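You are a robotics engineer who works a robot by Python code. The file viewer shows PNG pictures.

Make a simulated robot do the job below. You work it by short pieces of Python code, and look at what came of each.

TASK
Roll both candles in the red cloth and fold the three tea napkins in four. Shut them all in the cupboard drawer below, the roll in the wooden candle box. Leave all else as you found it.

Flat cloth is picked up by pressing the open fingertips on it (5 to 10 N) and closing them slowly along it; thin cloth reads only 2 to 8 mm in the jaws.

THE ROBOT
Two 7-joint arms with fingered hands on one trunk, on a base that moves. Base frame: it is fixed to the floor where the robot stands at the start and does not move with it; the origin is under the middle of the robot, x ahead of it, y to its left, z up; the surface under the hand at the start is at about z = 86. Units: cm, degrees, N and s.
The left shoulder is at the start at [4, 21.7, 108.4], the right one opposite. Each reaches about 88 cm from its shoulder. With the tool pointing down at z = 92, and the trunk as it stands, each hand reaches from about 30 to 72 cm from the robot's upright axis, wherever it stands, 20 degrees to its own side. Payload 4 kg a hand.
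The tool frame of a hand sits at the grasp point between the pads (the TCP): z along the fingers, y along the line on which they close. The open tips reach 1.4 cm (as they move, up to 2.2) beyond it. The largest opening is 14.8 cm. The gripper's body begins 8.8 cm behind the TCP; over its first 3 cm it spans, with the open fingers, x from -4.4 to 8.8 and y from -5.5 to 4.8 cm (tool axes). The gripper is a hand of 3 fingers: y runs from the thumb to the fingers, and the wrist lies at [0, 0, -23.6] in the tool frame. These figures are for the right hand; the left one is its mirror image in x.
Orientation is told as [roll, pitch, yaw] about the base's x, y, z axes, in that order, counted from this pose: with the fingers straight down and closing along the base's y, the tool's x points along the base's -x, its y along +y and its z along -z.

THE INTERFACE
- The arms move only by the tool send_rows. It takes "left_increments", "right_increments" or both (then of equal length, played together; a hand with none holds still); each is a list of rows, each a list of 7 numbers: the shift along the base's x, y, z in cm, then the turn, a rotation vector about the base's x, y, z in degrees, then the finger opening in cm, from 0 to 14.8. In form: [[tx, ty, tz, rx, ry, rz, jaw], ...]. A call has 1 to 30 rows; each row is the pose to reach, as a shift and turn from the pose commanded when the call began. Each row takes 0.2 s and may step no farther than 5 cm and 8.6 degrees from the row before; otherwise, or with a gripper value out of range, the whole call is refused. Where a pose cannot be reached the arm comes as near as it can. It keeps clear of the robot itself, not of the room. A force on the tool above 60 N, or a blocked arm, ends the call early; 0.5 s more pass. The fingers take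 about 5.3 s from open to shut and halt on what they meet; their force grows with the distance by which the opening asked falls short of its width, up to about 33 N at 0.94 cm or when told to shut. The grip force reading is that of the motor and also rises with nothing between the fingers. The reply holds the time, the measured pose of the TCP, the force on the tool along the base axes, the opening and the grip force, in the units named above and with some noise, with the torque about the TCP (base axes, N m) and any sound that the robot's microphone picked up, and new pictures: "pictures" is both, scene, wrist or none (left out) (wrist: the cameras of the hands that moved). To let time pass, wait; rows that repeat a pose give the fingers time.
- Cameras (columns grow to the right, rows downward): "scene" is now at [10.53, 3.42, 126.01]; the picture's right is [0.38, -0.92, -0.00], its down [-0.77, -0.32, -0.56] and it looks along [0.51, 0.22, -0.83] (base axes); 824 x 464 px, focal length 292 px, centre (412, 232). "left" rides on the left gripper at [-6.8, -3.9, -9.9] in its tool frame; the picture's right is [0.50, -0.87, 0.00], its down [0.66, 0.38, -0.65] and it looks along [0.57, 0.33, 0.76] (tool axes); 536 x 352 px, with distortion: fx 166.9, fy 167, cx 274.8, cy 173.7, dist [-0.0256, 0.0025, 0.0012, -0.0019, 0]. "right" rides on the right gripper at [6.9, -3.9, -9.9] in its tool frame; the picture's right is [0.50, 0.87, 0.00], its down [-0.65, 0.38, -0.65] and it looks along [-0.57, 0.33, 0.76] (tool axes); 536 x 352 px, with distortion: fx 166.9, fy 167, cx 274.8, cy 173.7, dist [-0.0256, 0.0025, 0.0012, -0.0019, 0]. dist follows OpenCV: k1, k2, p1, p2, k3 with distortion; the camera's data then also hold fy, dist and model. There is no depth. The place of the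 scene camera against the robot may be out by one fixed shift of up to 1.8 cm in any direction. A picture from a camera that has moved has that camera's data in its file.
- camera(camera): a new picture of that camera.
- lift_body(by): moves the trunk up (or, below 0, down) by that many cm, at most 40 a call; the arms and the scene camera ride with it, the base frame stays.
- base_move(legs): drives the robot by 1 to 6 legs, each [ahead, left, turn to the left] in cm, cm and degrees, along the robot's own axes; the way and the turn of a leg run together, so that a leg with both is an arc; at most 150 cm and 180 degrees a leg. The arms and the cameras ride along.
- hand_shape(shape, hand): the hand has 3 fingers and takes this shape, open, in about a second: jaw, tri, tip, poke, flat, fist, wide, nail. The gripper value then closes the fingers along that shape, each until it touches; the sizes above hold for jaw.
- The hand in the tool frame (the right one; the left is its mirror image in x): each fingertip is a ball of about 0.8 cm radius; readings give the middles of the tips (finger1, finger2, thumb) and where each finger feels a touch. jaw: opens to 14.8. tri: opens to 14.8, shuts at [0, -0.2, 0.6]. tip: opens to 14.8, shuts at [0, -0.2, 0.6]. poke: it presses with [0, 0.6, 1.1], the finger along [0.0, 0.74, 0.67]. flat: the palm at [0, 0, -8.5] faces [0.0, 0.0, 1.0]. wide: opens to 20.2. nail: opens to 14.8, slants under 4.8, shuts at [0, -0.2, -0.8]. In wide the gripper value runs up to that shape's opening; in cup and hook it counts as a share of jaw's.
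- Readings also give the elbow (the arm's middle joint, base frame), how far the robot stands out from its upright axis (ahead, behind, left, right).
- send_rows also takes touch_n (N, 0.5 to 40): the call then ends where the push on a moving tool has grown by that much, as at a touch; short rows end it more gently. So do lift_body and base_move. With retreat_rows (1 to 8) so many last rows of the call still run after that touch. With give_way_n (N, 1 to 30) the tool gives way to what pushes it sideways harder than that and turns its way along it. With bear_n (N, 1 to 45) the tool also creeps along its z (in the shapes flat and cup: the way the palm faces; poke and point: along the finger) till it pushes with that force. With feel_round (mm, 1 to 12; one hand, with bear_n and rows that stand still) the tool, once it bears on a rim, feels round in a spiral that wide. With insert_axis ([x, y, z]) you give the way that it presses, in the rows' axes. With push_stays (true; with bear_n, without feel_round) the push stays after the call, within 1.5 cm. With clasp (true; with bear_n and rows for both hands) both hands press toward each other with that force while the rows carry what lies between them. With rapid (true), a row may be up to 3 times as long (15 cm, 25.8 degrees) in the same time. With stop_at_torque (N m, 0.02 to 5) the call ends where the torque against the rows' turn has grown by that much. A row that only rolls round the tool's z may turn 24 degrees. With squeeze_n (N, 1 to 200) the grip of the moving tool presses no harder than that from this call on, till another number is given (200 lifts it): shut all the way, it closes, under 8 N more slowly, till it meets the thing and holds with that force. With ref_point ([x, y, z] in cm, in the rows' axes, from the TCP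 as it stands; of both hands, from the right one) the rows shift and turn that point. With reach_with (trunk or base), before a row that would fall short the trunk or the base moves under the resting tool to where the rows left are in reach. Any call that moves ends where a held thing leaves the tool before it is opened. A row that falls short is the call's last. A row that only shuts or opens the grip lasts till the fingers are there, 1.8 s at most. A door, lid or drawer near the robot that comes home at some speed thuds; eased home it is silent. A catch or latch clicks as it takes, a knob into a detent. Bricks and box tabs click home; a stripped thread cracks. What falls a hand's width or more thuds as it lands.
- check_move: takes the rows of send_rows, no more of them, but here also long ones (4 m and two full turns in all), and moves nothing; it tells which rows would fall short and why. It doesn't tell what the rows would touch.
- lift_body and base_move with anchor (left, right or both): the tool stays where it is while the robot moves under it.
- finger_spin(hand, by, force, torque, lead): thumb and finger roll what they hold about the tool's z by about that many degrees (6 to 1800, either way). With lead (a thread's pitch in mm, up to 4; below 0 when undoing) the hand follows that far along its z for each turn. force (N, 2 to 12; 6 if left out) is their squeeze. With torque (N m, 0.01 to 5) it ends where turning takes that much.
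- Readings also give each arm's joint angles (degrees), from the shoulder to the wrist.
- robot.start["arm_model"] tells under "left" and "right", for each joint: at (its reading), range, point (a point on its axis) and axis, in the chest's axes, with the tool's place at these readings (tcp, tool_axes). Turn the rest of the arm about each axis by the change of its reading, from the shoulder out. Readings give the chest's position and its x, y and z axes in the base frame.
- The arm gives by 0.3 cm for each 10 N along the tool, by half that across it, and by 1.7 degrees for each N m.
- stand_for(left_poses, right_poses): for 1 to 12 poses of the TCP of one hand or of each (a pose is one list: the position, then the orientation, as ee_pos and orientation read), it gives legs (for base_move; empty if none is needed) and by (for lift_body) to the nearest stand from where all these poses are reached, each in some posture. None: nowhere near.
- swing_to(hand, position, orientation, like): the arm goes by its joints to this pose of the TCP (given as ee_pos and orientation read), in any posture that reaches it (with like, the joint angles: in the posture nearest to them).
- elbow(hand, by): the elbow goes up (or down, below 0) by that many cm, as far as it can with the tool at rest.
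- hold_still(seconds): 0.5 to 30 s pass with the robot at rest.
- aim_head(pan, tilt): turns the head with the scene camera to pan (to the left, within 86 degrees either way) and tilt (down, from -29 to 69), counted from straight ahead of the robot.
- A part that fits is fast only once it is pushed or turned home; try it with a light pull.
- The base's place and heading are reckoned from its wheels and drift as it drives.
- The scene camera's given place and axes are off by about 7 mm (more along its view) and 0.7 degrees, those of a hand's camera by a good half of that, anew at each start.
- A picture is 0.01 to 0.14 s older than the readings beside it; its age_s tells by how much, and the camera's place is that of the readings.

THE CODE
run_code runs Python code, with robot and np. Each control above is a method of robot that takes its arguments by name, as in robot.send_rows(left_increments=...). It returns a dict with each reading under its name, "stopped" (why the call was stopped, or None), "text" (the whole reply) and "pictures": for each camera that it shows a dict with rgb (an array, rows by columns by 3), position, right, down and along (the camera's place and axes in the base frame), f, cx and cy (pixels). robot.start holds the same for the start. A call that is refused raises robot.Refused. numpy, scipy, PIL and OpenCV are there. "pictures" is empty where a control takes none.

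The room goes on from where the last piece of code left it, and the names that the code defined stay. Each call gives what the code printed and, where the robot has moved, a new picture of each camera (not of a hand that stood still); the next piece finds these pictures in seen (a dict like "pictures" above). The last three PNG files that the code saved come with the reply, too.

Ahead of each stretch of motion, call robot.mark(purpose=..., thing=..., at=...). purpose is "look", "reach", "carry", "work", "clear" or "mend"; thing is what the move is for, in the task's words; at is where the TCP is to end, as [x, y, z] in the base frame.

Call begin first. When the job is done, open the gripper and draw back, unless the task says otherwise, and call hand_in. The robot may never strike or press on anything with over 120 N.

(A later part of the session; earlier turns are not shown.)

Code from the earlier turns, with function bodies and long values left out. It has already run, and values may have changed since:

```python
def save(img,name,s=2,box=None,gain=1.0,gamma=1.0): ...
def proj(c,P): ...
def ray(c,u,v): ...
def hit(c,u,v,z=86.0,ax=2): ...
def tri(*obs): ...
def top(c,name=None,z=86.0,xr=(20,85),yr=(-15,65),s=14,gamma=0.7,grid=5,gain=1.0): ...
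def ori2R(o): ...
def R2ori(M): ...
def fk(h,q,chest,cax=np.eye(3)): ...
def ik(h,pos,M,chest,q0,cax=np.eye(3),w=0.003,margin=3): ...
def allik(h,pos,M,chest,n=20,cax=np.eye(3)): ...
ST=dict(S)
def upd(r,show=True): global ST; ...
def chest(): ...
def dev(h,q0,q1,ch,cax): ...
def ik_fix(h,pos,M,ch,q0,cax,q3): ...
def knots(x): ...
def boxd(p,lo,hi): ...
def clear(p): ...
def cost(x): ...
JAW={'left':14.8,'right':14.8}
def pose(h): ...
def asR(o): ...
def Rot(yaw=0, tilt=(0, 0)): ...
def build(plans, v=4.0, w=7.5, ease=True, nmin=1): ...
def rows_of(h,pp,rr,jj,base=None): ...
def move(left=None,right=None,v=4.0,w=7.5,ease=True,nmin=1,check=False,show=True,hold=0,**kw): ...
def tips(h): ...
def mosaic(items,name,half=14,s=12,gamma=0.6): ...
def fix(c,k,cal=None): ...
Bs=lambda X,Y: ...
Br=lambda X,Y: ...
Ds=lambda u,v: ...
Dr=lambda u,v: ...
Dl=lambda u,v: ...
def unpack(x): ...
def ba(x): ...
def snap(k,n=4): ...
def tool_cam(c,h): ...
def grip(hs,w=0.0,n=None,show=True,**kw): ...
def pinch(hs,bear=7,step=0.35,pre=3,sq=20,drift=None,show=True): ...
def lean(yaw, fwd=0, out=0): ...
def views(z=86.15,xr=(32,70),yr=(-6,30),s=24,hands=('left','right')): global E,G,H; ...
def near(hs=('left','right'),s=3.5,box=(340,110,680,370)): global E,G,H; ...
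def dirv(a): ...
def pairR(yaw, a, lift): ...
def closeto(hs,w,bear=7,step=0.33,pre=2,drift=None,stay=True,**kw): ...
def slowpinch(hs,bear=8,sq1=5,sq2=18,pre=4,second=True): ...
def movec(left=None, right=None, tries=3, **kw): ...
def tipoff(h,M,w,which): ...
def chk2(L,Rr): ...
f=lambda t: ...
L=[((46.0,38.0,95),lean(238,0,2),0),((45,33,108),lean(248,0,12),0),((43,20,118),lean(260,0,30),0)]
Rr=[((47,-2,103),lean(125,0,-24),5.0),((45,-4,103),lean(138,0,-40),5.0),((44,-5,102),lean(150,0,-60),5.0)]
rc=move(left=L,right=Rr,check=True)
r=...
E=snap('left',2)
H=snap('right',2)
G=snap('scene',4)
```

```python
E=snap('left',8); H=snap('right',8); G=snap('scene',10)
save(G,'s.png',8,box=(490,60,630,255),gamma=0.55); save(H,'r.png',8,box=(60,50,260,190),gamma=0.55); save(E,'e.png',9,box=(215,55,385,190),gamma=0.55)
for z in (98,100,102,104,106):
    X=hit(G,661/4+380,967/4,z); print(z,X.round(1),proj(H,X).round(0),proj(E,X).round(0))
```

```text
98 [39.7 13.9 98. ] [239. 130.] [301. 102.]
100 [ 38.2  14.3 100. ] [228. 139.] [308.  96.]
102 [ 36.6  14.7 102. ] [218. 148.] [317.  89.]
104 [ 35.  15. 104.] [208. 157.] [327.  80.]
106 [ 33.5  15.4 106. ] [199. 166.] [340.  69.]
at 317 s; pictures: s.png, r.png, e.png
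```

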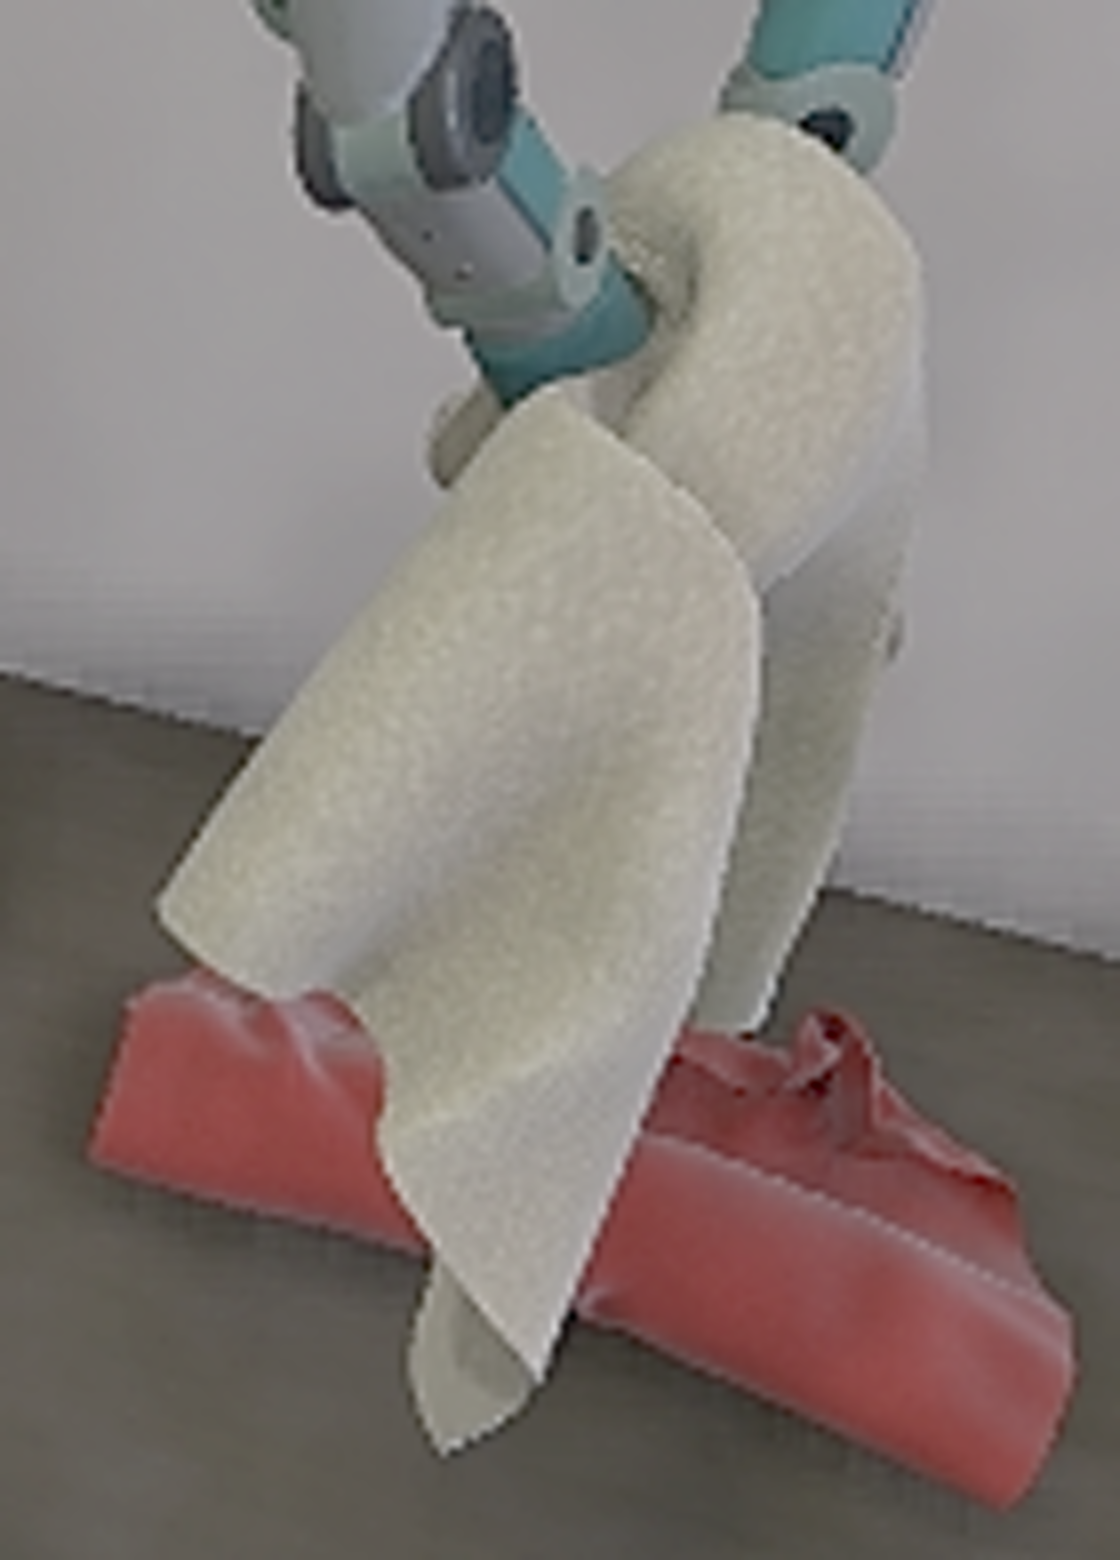

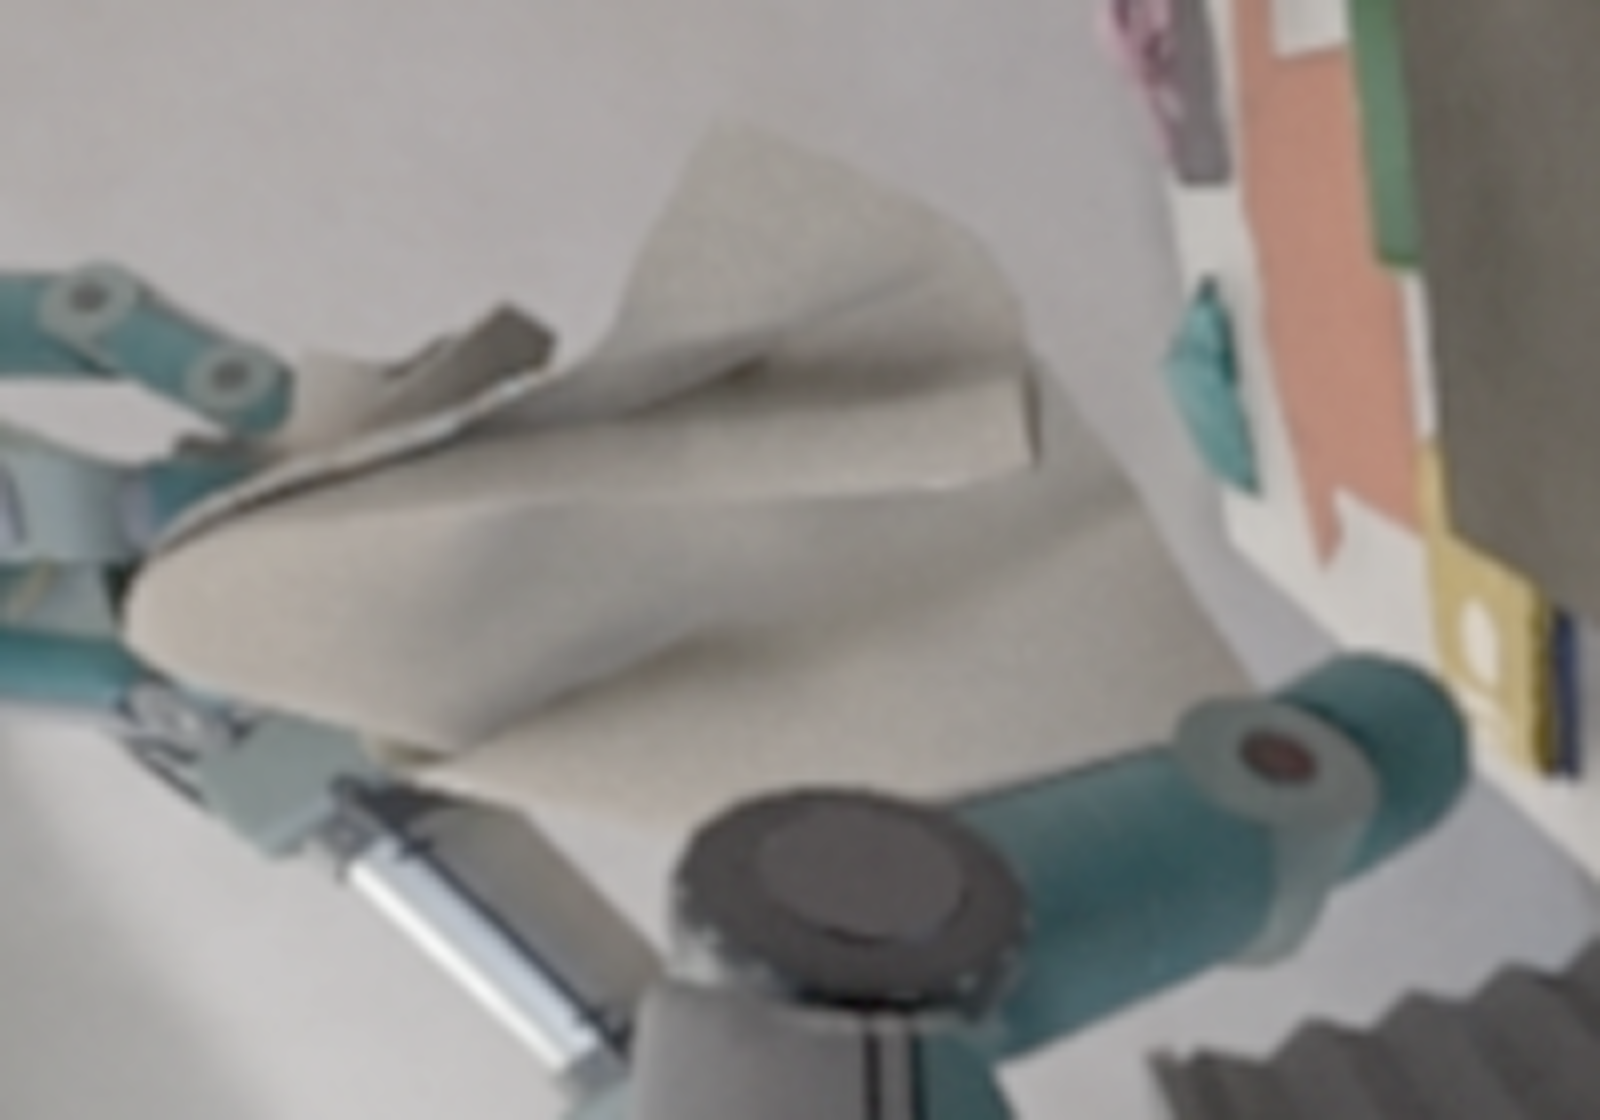

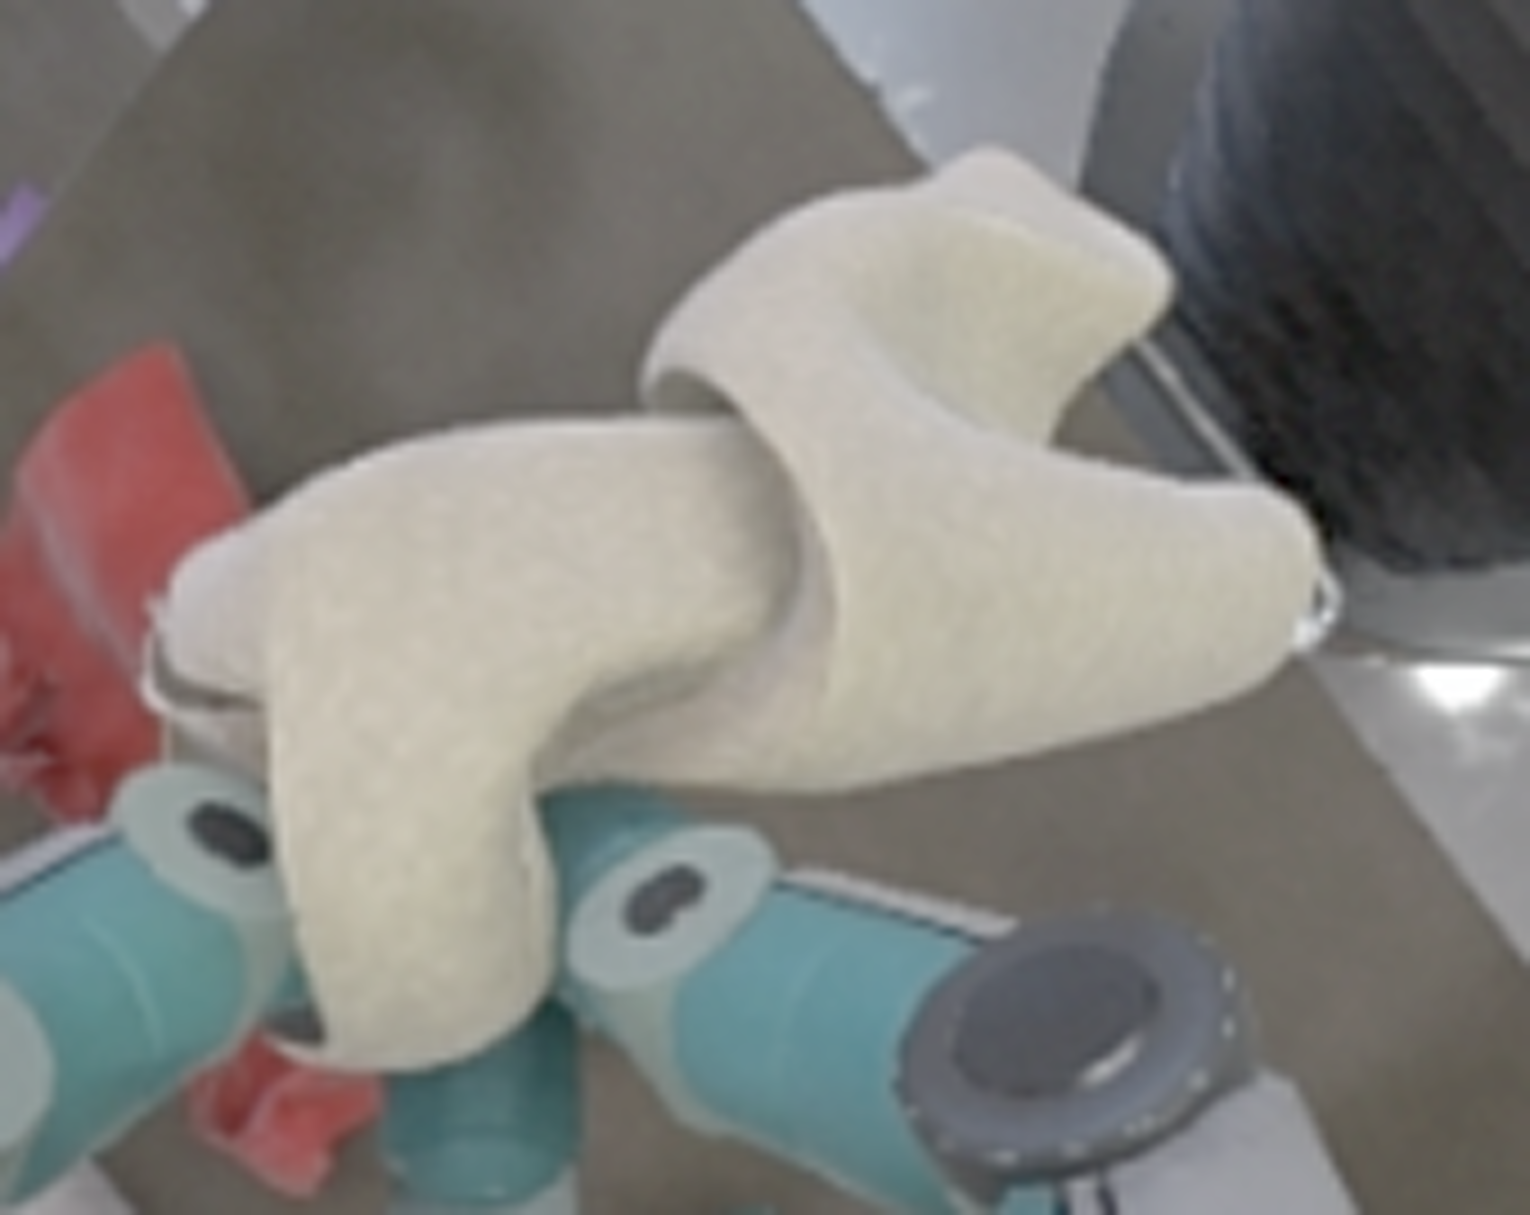

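```python
def hity(c,u,v,y):
    d=ray(c,u,v); o=np.array(c['position']); return o+d*(y-o[1])/d[1]
def hitx(c,u,v,x):
    d=ray(c,u,v); o=np.array(c['position']); return o+d*(x-o[0])/d[0]
for y in (18,20,22,24):
    X=hity(H,715/8+60,115/8+50,y); print(X.round(1),((proj(G,X)-[490,60])*8).round(0))
robot.mark(purpose="reach",thing="a corner of the beige napkin",at=[44,10,110])
L=[((43,21,116),lean(170,0,15),0)]
Rr=[((44,-1,109),lean(150,0,-68),5.0)]
rc=move(left=L,right=Rr,check=True)
```

```text
[ 49.7  18.  108.7] [564. 601.]
[ 49.6  20.  108.8] [447. 569.]
[ 49.5  22.  108.9] [333. 538.]
[ 49.4  24.  108.9] [221. 507.]
14 rows: every row is in reach
left fingertips at the last pose, as now bent (base frame): [[42.1, 20.4, 115.3], [43.6, 20.2, 115.4], [43.1, 21.7, 115.1]]
right fingertips at the last pose, as now bent (base frame): [[45.8, -1.6, 106.3], [40.9, -0.3, 108.6], [45.6, 0.6, 111.5]]
at 317 s; pictures: scene
```

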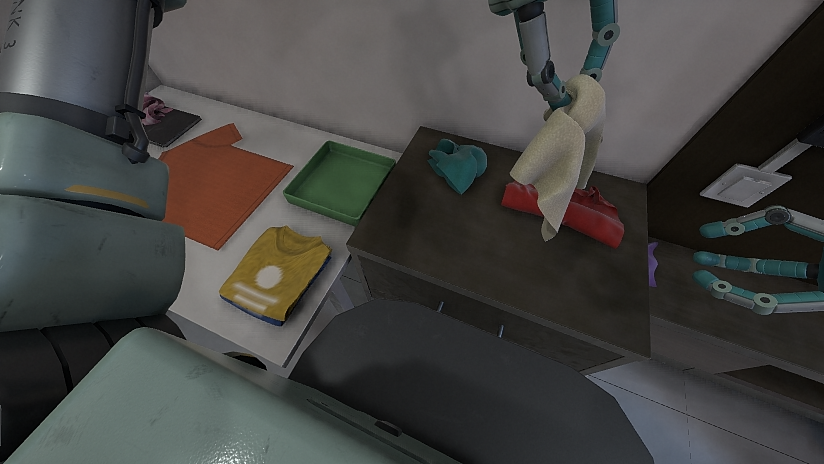

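```python
r=movec(left=L,right=Rr,v=3.5,hold=3)
def air(sbox=(470,20,720,290),s=5):
    global E,H,G
    E=snap('left',3); H=snap('right',3); G=snap('scene',5)
    save(G,'s.png',s,box=sbox,gamma=0.55); save(H,'r.png',2.8,gamma=0.55); save(E,'e.png',2.8,gamma=0.55)
air()
```

```text
t=320.7 stop=None
  l p=[42.97, 20.95, 116.02] o=[14.7, 0.9, 170.0] F=[0.7, -0.4, 0.6] w=0.0 g=14.2 q=[105, 21, -70, 96, 154, -121, 20]
  r p=[43.99, -0.99, 109.02] o=[-65.6, -23.6, 165.0] F=[-2.4, 2.0, -2.7] w=4.9 g=0.0 q=[90, 76, -89, 113, -45, 57, -57]
   ["left joints allow a turn about the tool's z of: [210.0, -190.0]", "right joints allow a turn about the tool's z of: [250.0, -120.0]"]
at 323 s; pictures: scene, right, left, s.png, r.png, e.png
```

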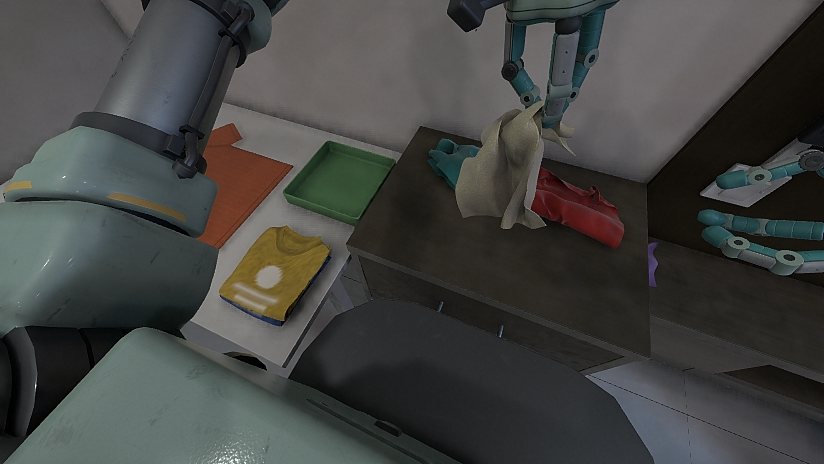

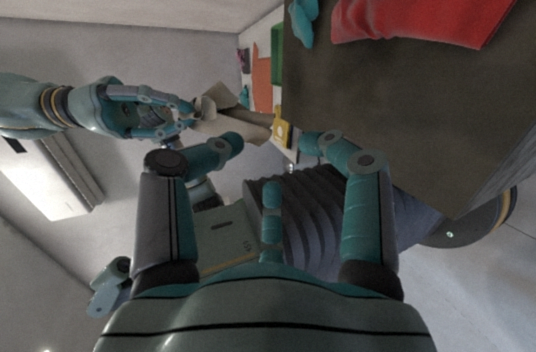

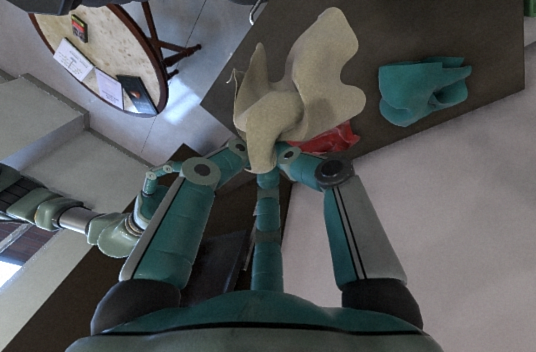

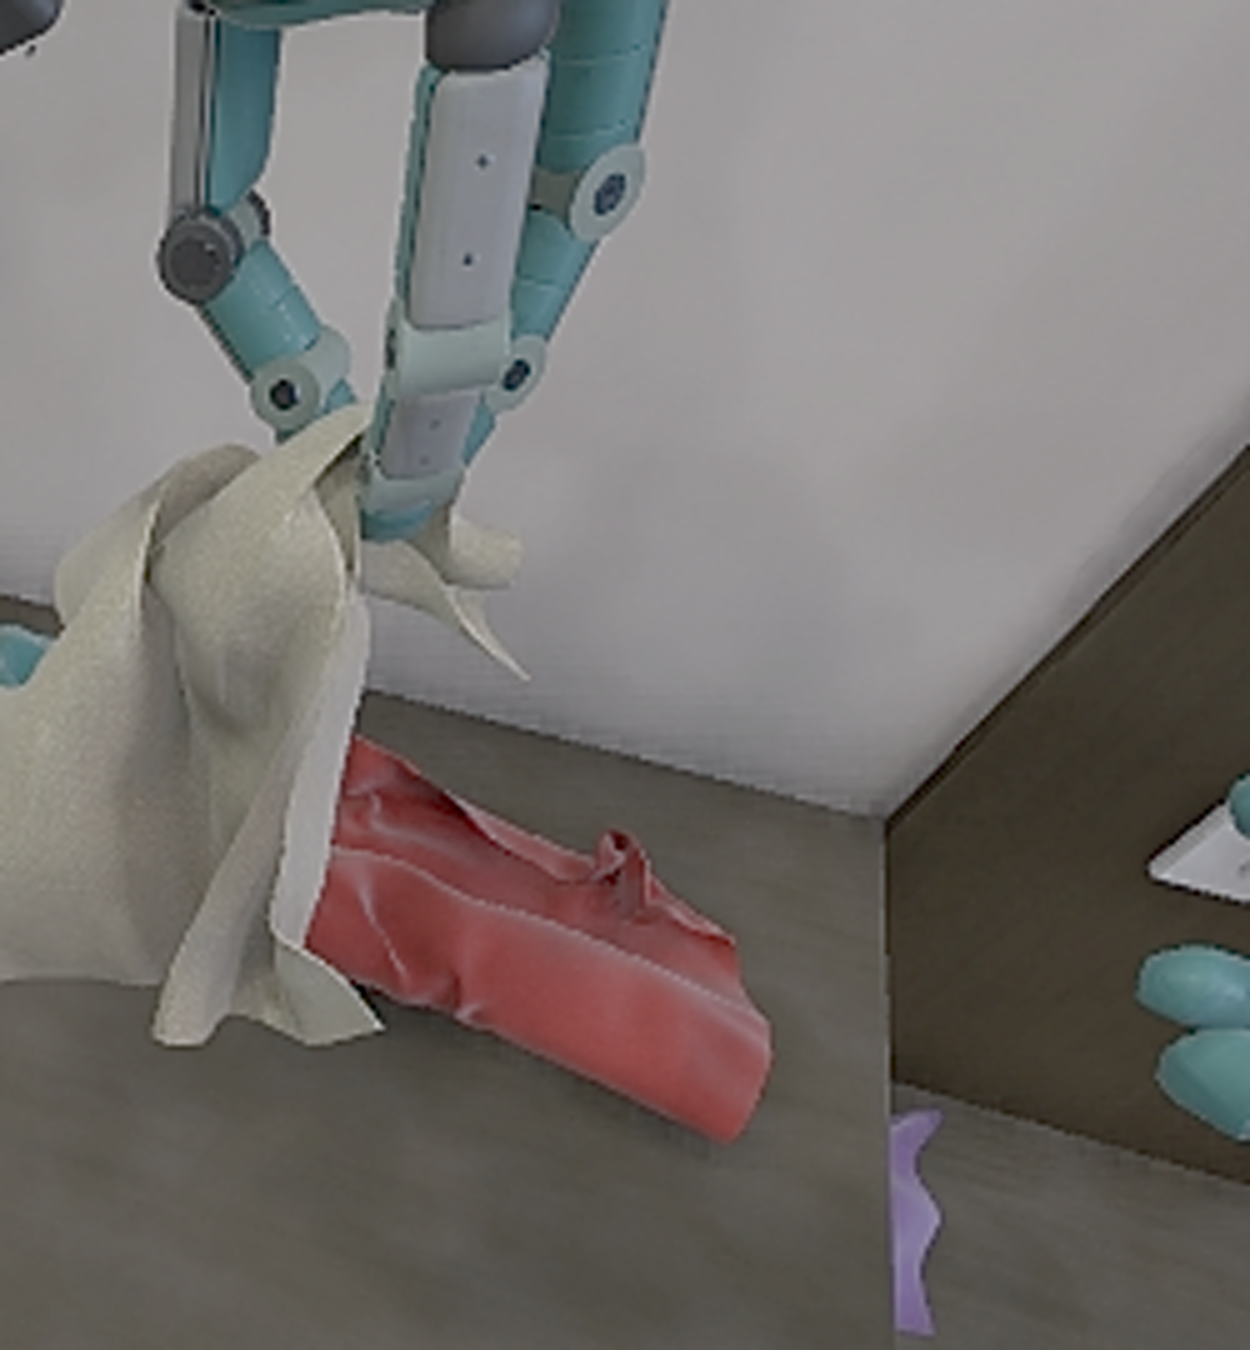

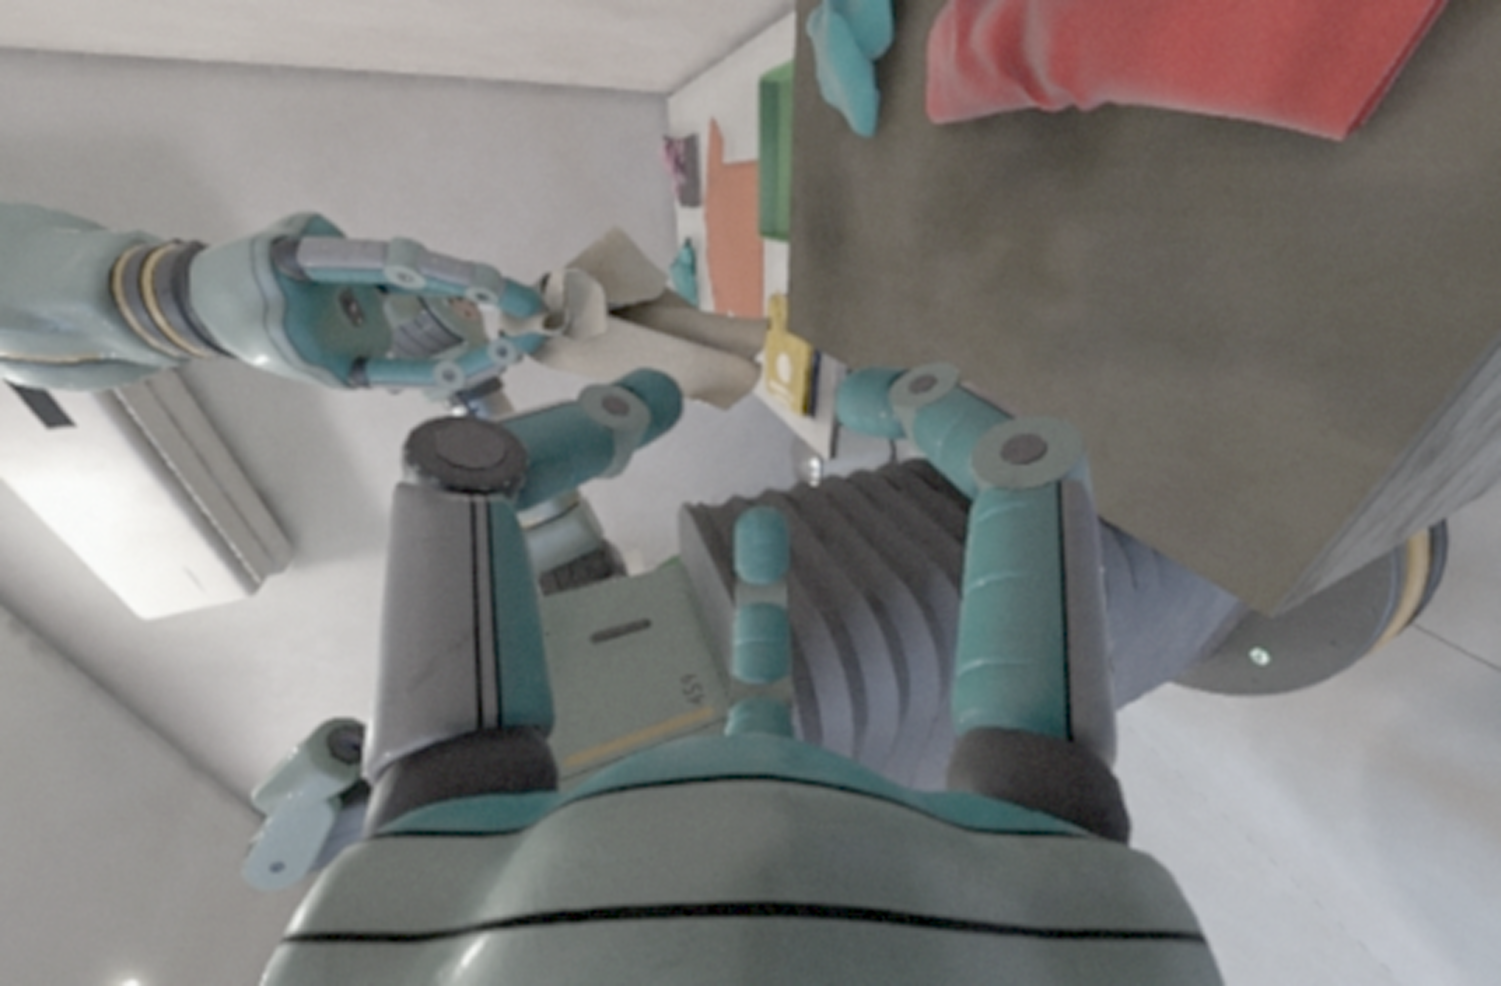

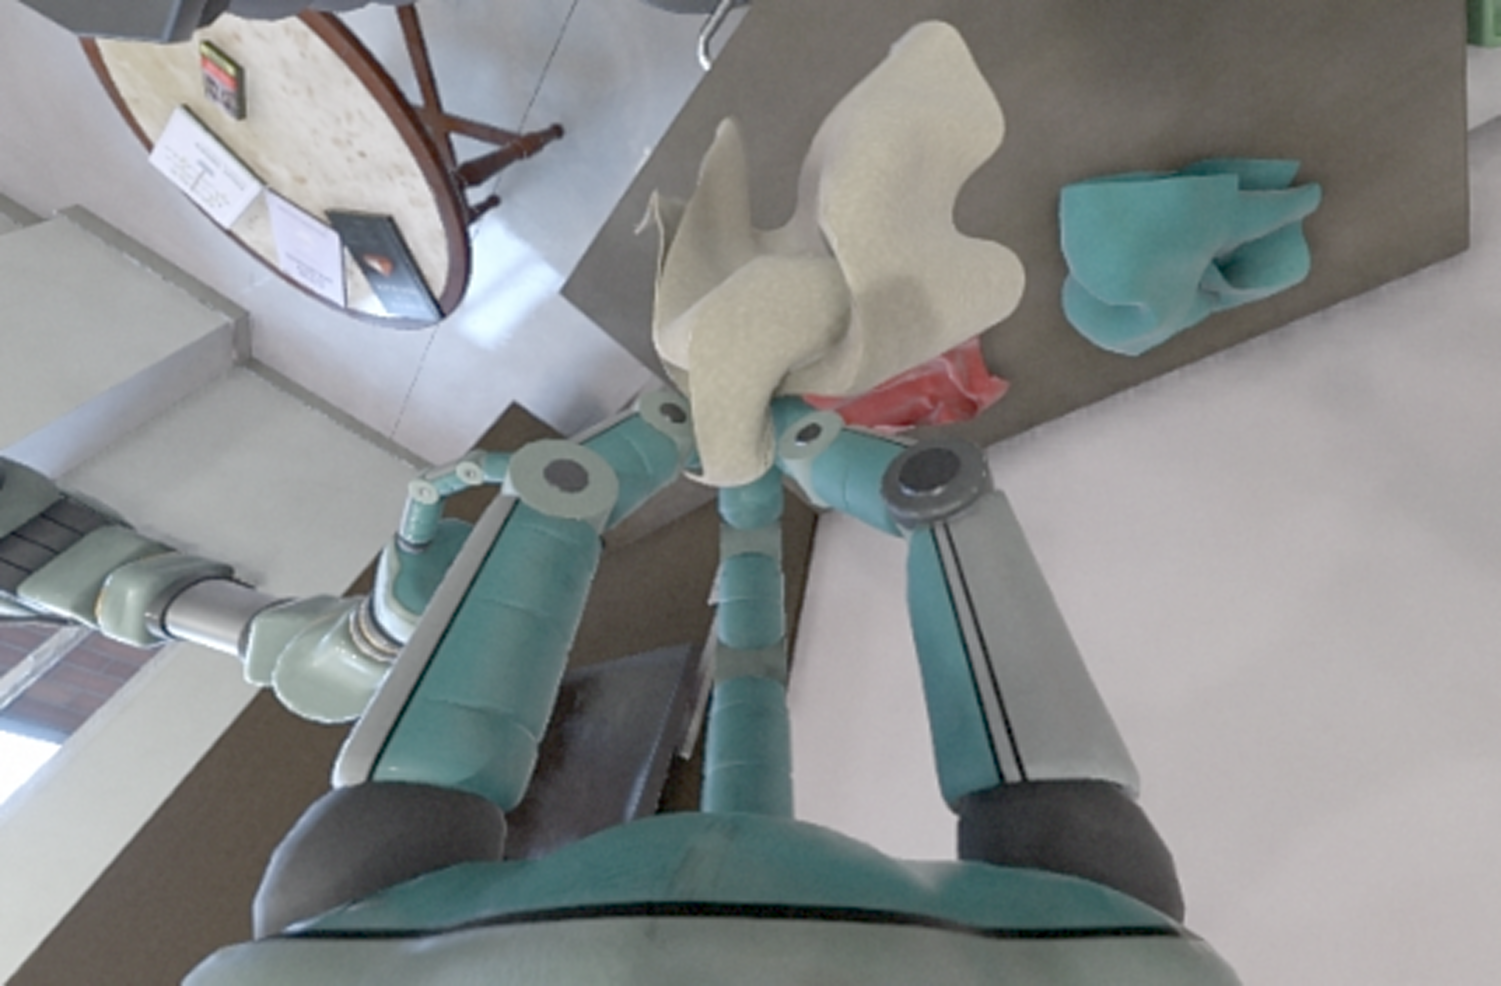

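```python
g=lambda u,v:(G,u/5+470,v/5+20)
e=lambda u,v:(E,u/2.8,v/2.8)
h=lambda u,v:(H,u/2.8,v/2.8)
print('K2',f(tri(g(383,1028),e(635,232))), f(tri(g(383,1028),h(727,408))))
print('K1',f(tri(g(528,679),h(606,332))))
save(H,'r.png',10,box=(170,70,300,170),gamma=0.55); save(E,'e.png',10,box=(210,20,330,150),gamma=0.55); save(G,'s.png',12,box=(480,130,580,240),gamma=0.55)
```

```text
K2 (array([ 36.9,  15.7, 104.7]), array([0.13, 0.13])) (array([ 37.3,  15.6, 104.4]), array([0.07, 0.07]))
K1 (array([ 42.9,  16. , 111.3]), array([0.01, 0.01]))
at 323 s; pictures: r.png, e.png, s.png
```

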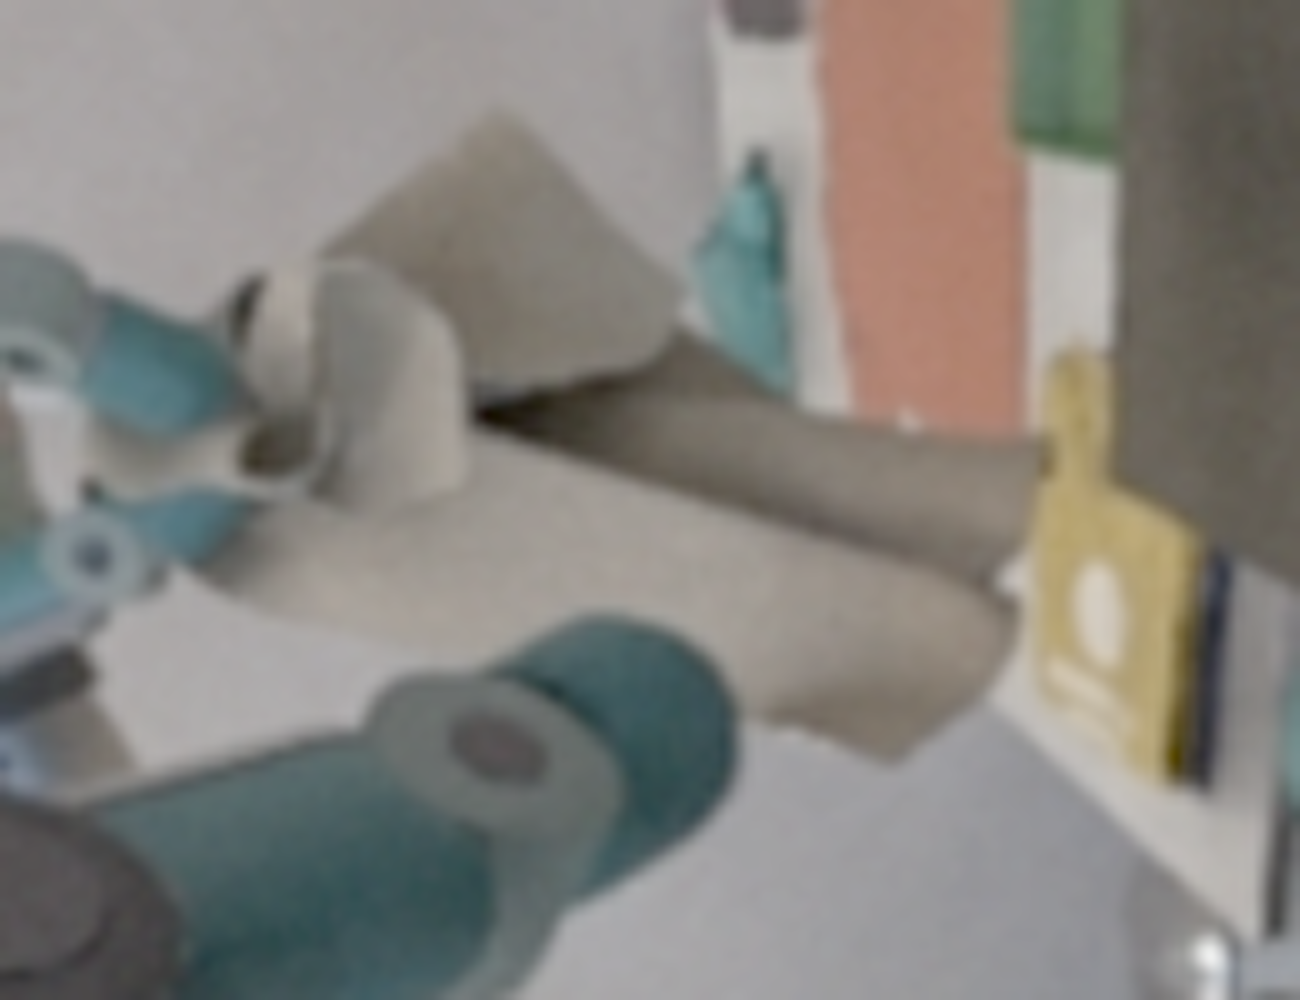

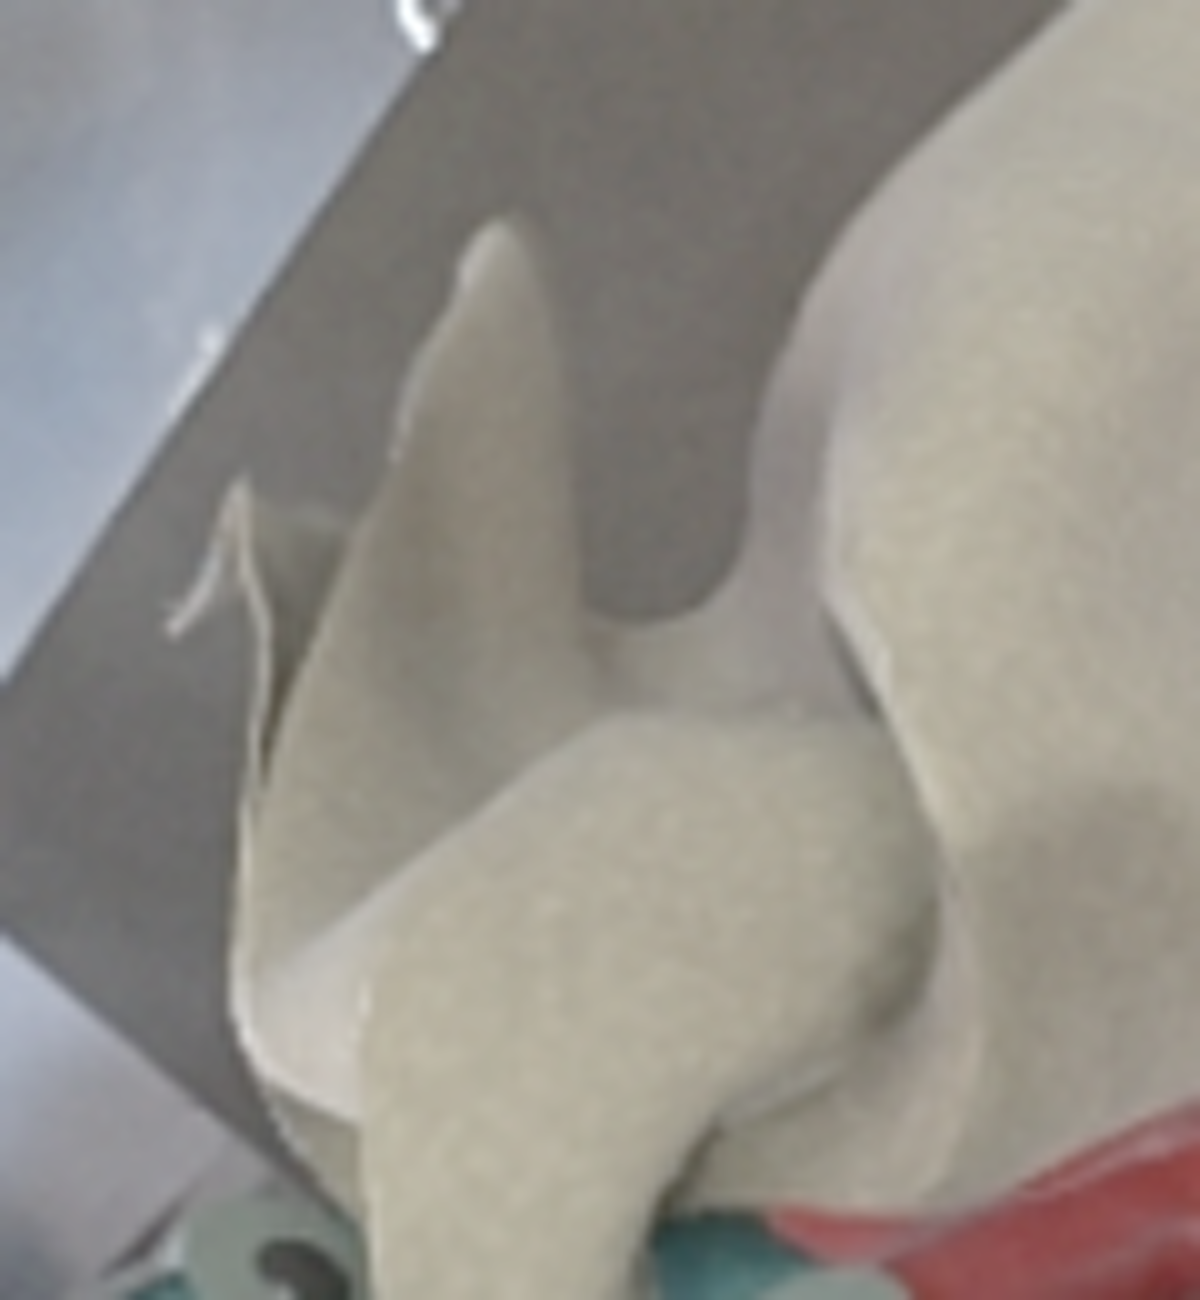

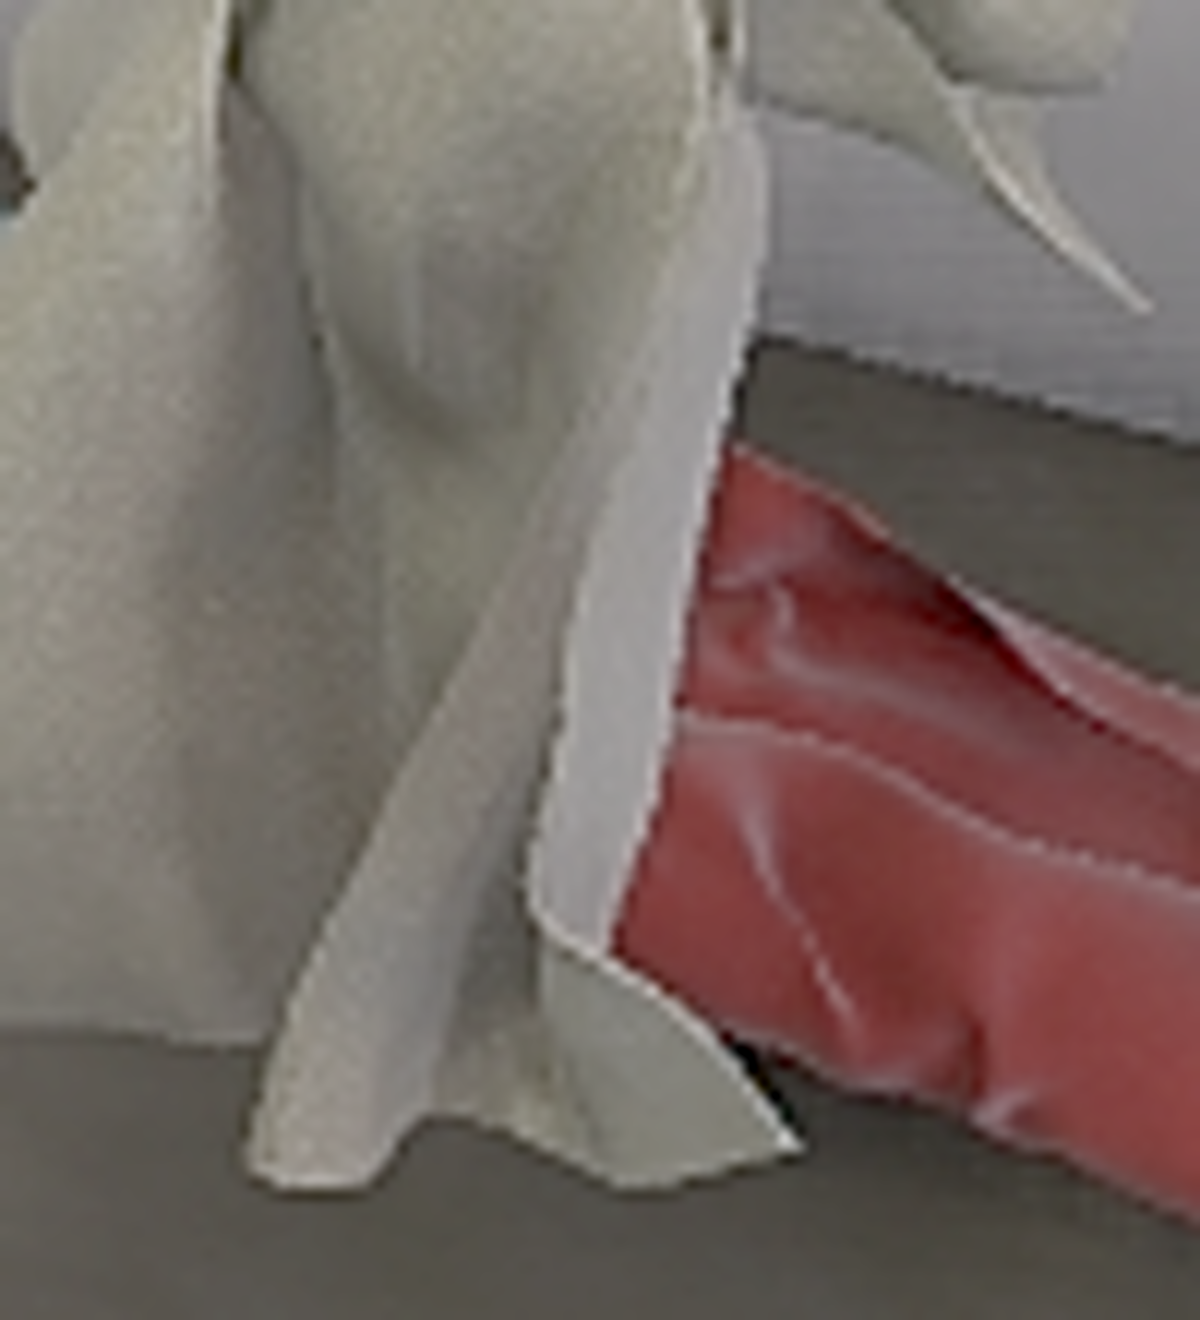

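```python
g=lambda u,v:(G,u/12+480,v/12+130)
e=lambda u,v:(E,u/10+210,v/10+20)
h=lambda u,v:(H,u/10+170,v/10+70)
K=tri(g(800,1148),e(172,632),h(890,765)); print(f(K))
a=tri(g(535,915),e(238,478)); print(f(a), ((proj(H,a[0])-[170,70])*10).round(0))
b=tri(g(625,1188),h(1015,625)); print(f(b), ((proj(E,b[0])-[210,20])*10).round(0))
u1=(a[0]-K[0]); u2=(b[0]-K[0]); u1/=np.linalg.norm(u1); u2/=np.linalg.norm(u2)
dg=(u1+u2)/np.linalg.norm(u1+u2); n=np.cross(u1,u2); n/=np.linalg.norm(n); print(u1.round(2),u2.round(2),dg.round(2),n.round(2))
```

```text
(array([ 37. ,  15.7, 104.6]), array([0.13, 0.15, 0.11]))
(array([ 36.5,  19.1, 107.1]), array([0.09, 0.09])) [716. 734.]
(array([ 38.8,  16.8, 101.4]), array([0.37, 0.37])) [414. 608.]
[-0.11  0.8   0.58] [ 0.46  0.31 -0.83] [ 0.29  0.93 -0.21] [-0.89  0.18 -0.42]
at 323 s; pictures: none, as the robot has not moved
```

```python
def frame(h,z,which,d):
    # tool z along z, the given tip on the side d
    z=np.array(z,float); z/=np.linalg.norm(z); d=np.array(d,float); d=d-z*(d@z); d/=np.linalg.norm(d)
    sx=1 if h=='right' else -1
    t=np.array({'f1':[sx*0.866,0.5,0],'f2':[-sx*0.866,0.5,0],'th':[0,-1,0]}[which]); t/=np.linalg.norm(t)
    A=np.stack([t,np.cross([0,0,1],t),[0,0,1]],1); B=np.stack([d,np.cross(z,d),z],1)
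    return B@A.T
zt=np.array([0.2,0.93,-0.3]); zt/=np.linalg.norm(zt)
M=frame('right',zt,'f1',[-0.92,0.18,-0.3])
Pp=K[0]+2.1*dg-0.6*zt; print(Pp)
robot.mark(purpose="reach",thing="a corner of the beige napkin",at=list(Pp))
Rr=[(Pp-7*zt,M,3.6),(Pp,M,3.2)]
rc=move(right=Rr,check=True)
if 'every row' in rc['text']:
    r=move(right=Rr,v=2.5)
air(sbox=(470,60,720,310))
```

```text
[ 37.50518607  17.05889071 104.31756749]
18 rows: every row is in reach
right fingertips at the last pose, as now bent (base frame): [[34.6, 18.0, 103.2], [38.6, 18.4, 107.1], [39.9, 16.5, 102.0]]
t=326.9 stop=None
  l p=[42.95, 21.04, 116.04] o=[15.1, 1.2, 170.0] F=[0.2, -1.0, 0.2] w=0.0 g=13.7 q=[105, 21, -70, 97, 153, -120, 20]
  r p=[37.5, 17.1, 104.33] o=[65.0, -44.6, 5.8] F=[-2.0, 2.6, -2.1] w=3.12 g=0.1 q=[110, 49, -132, 141, -35, -19, 80]
   ["right joints allow a turn about the tool's z of: [200.0, -280.0]"]
at 328 s; pictures: scene, right, s.png, r.png, e.png
```

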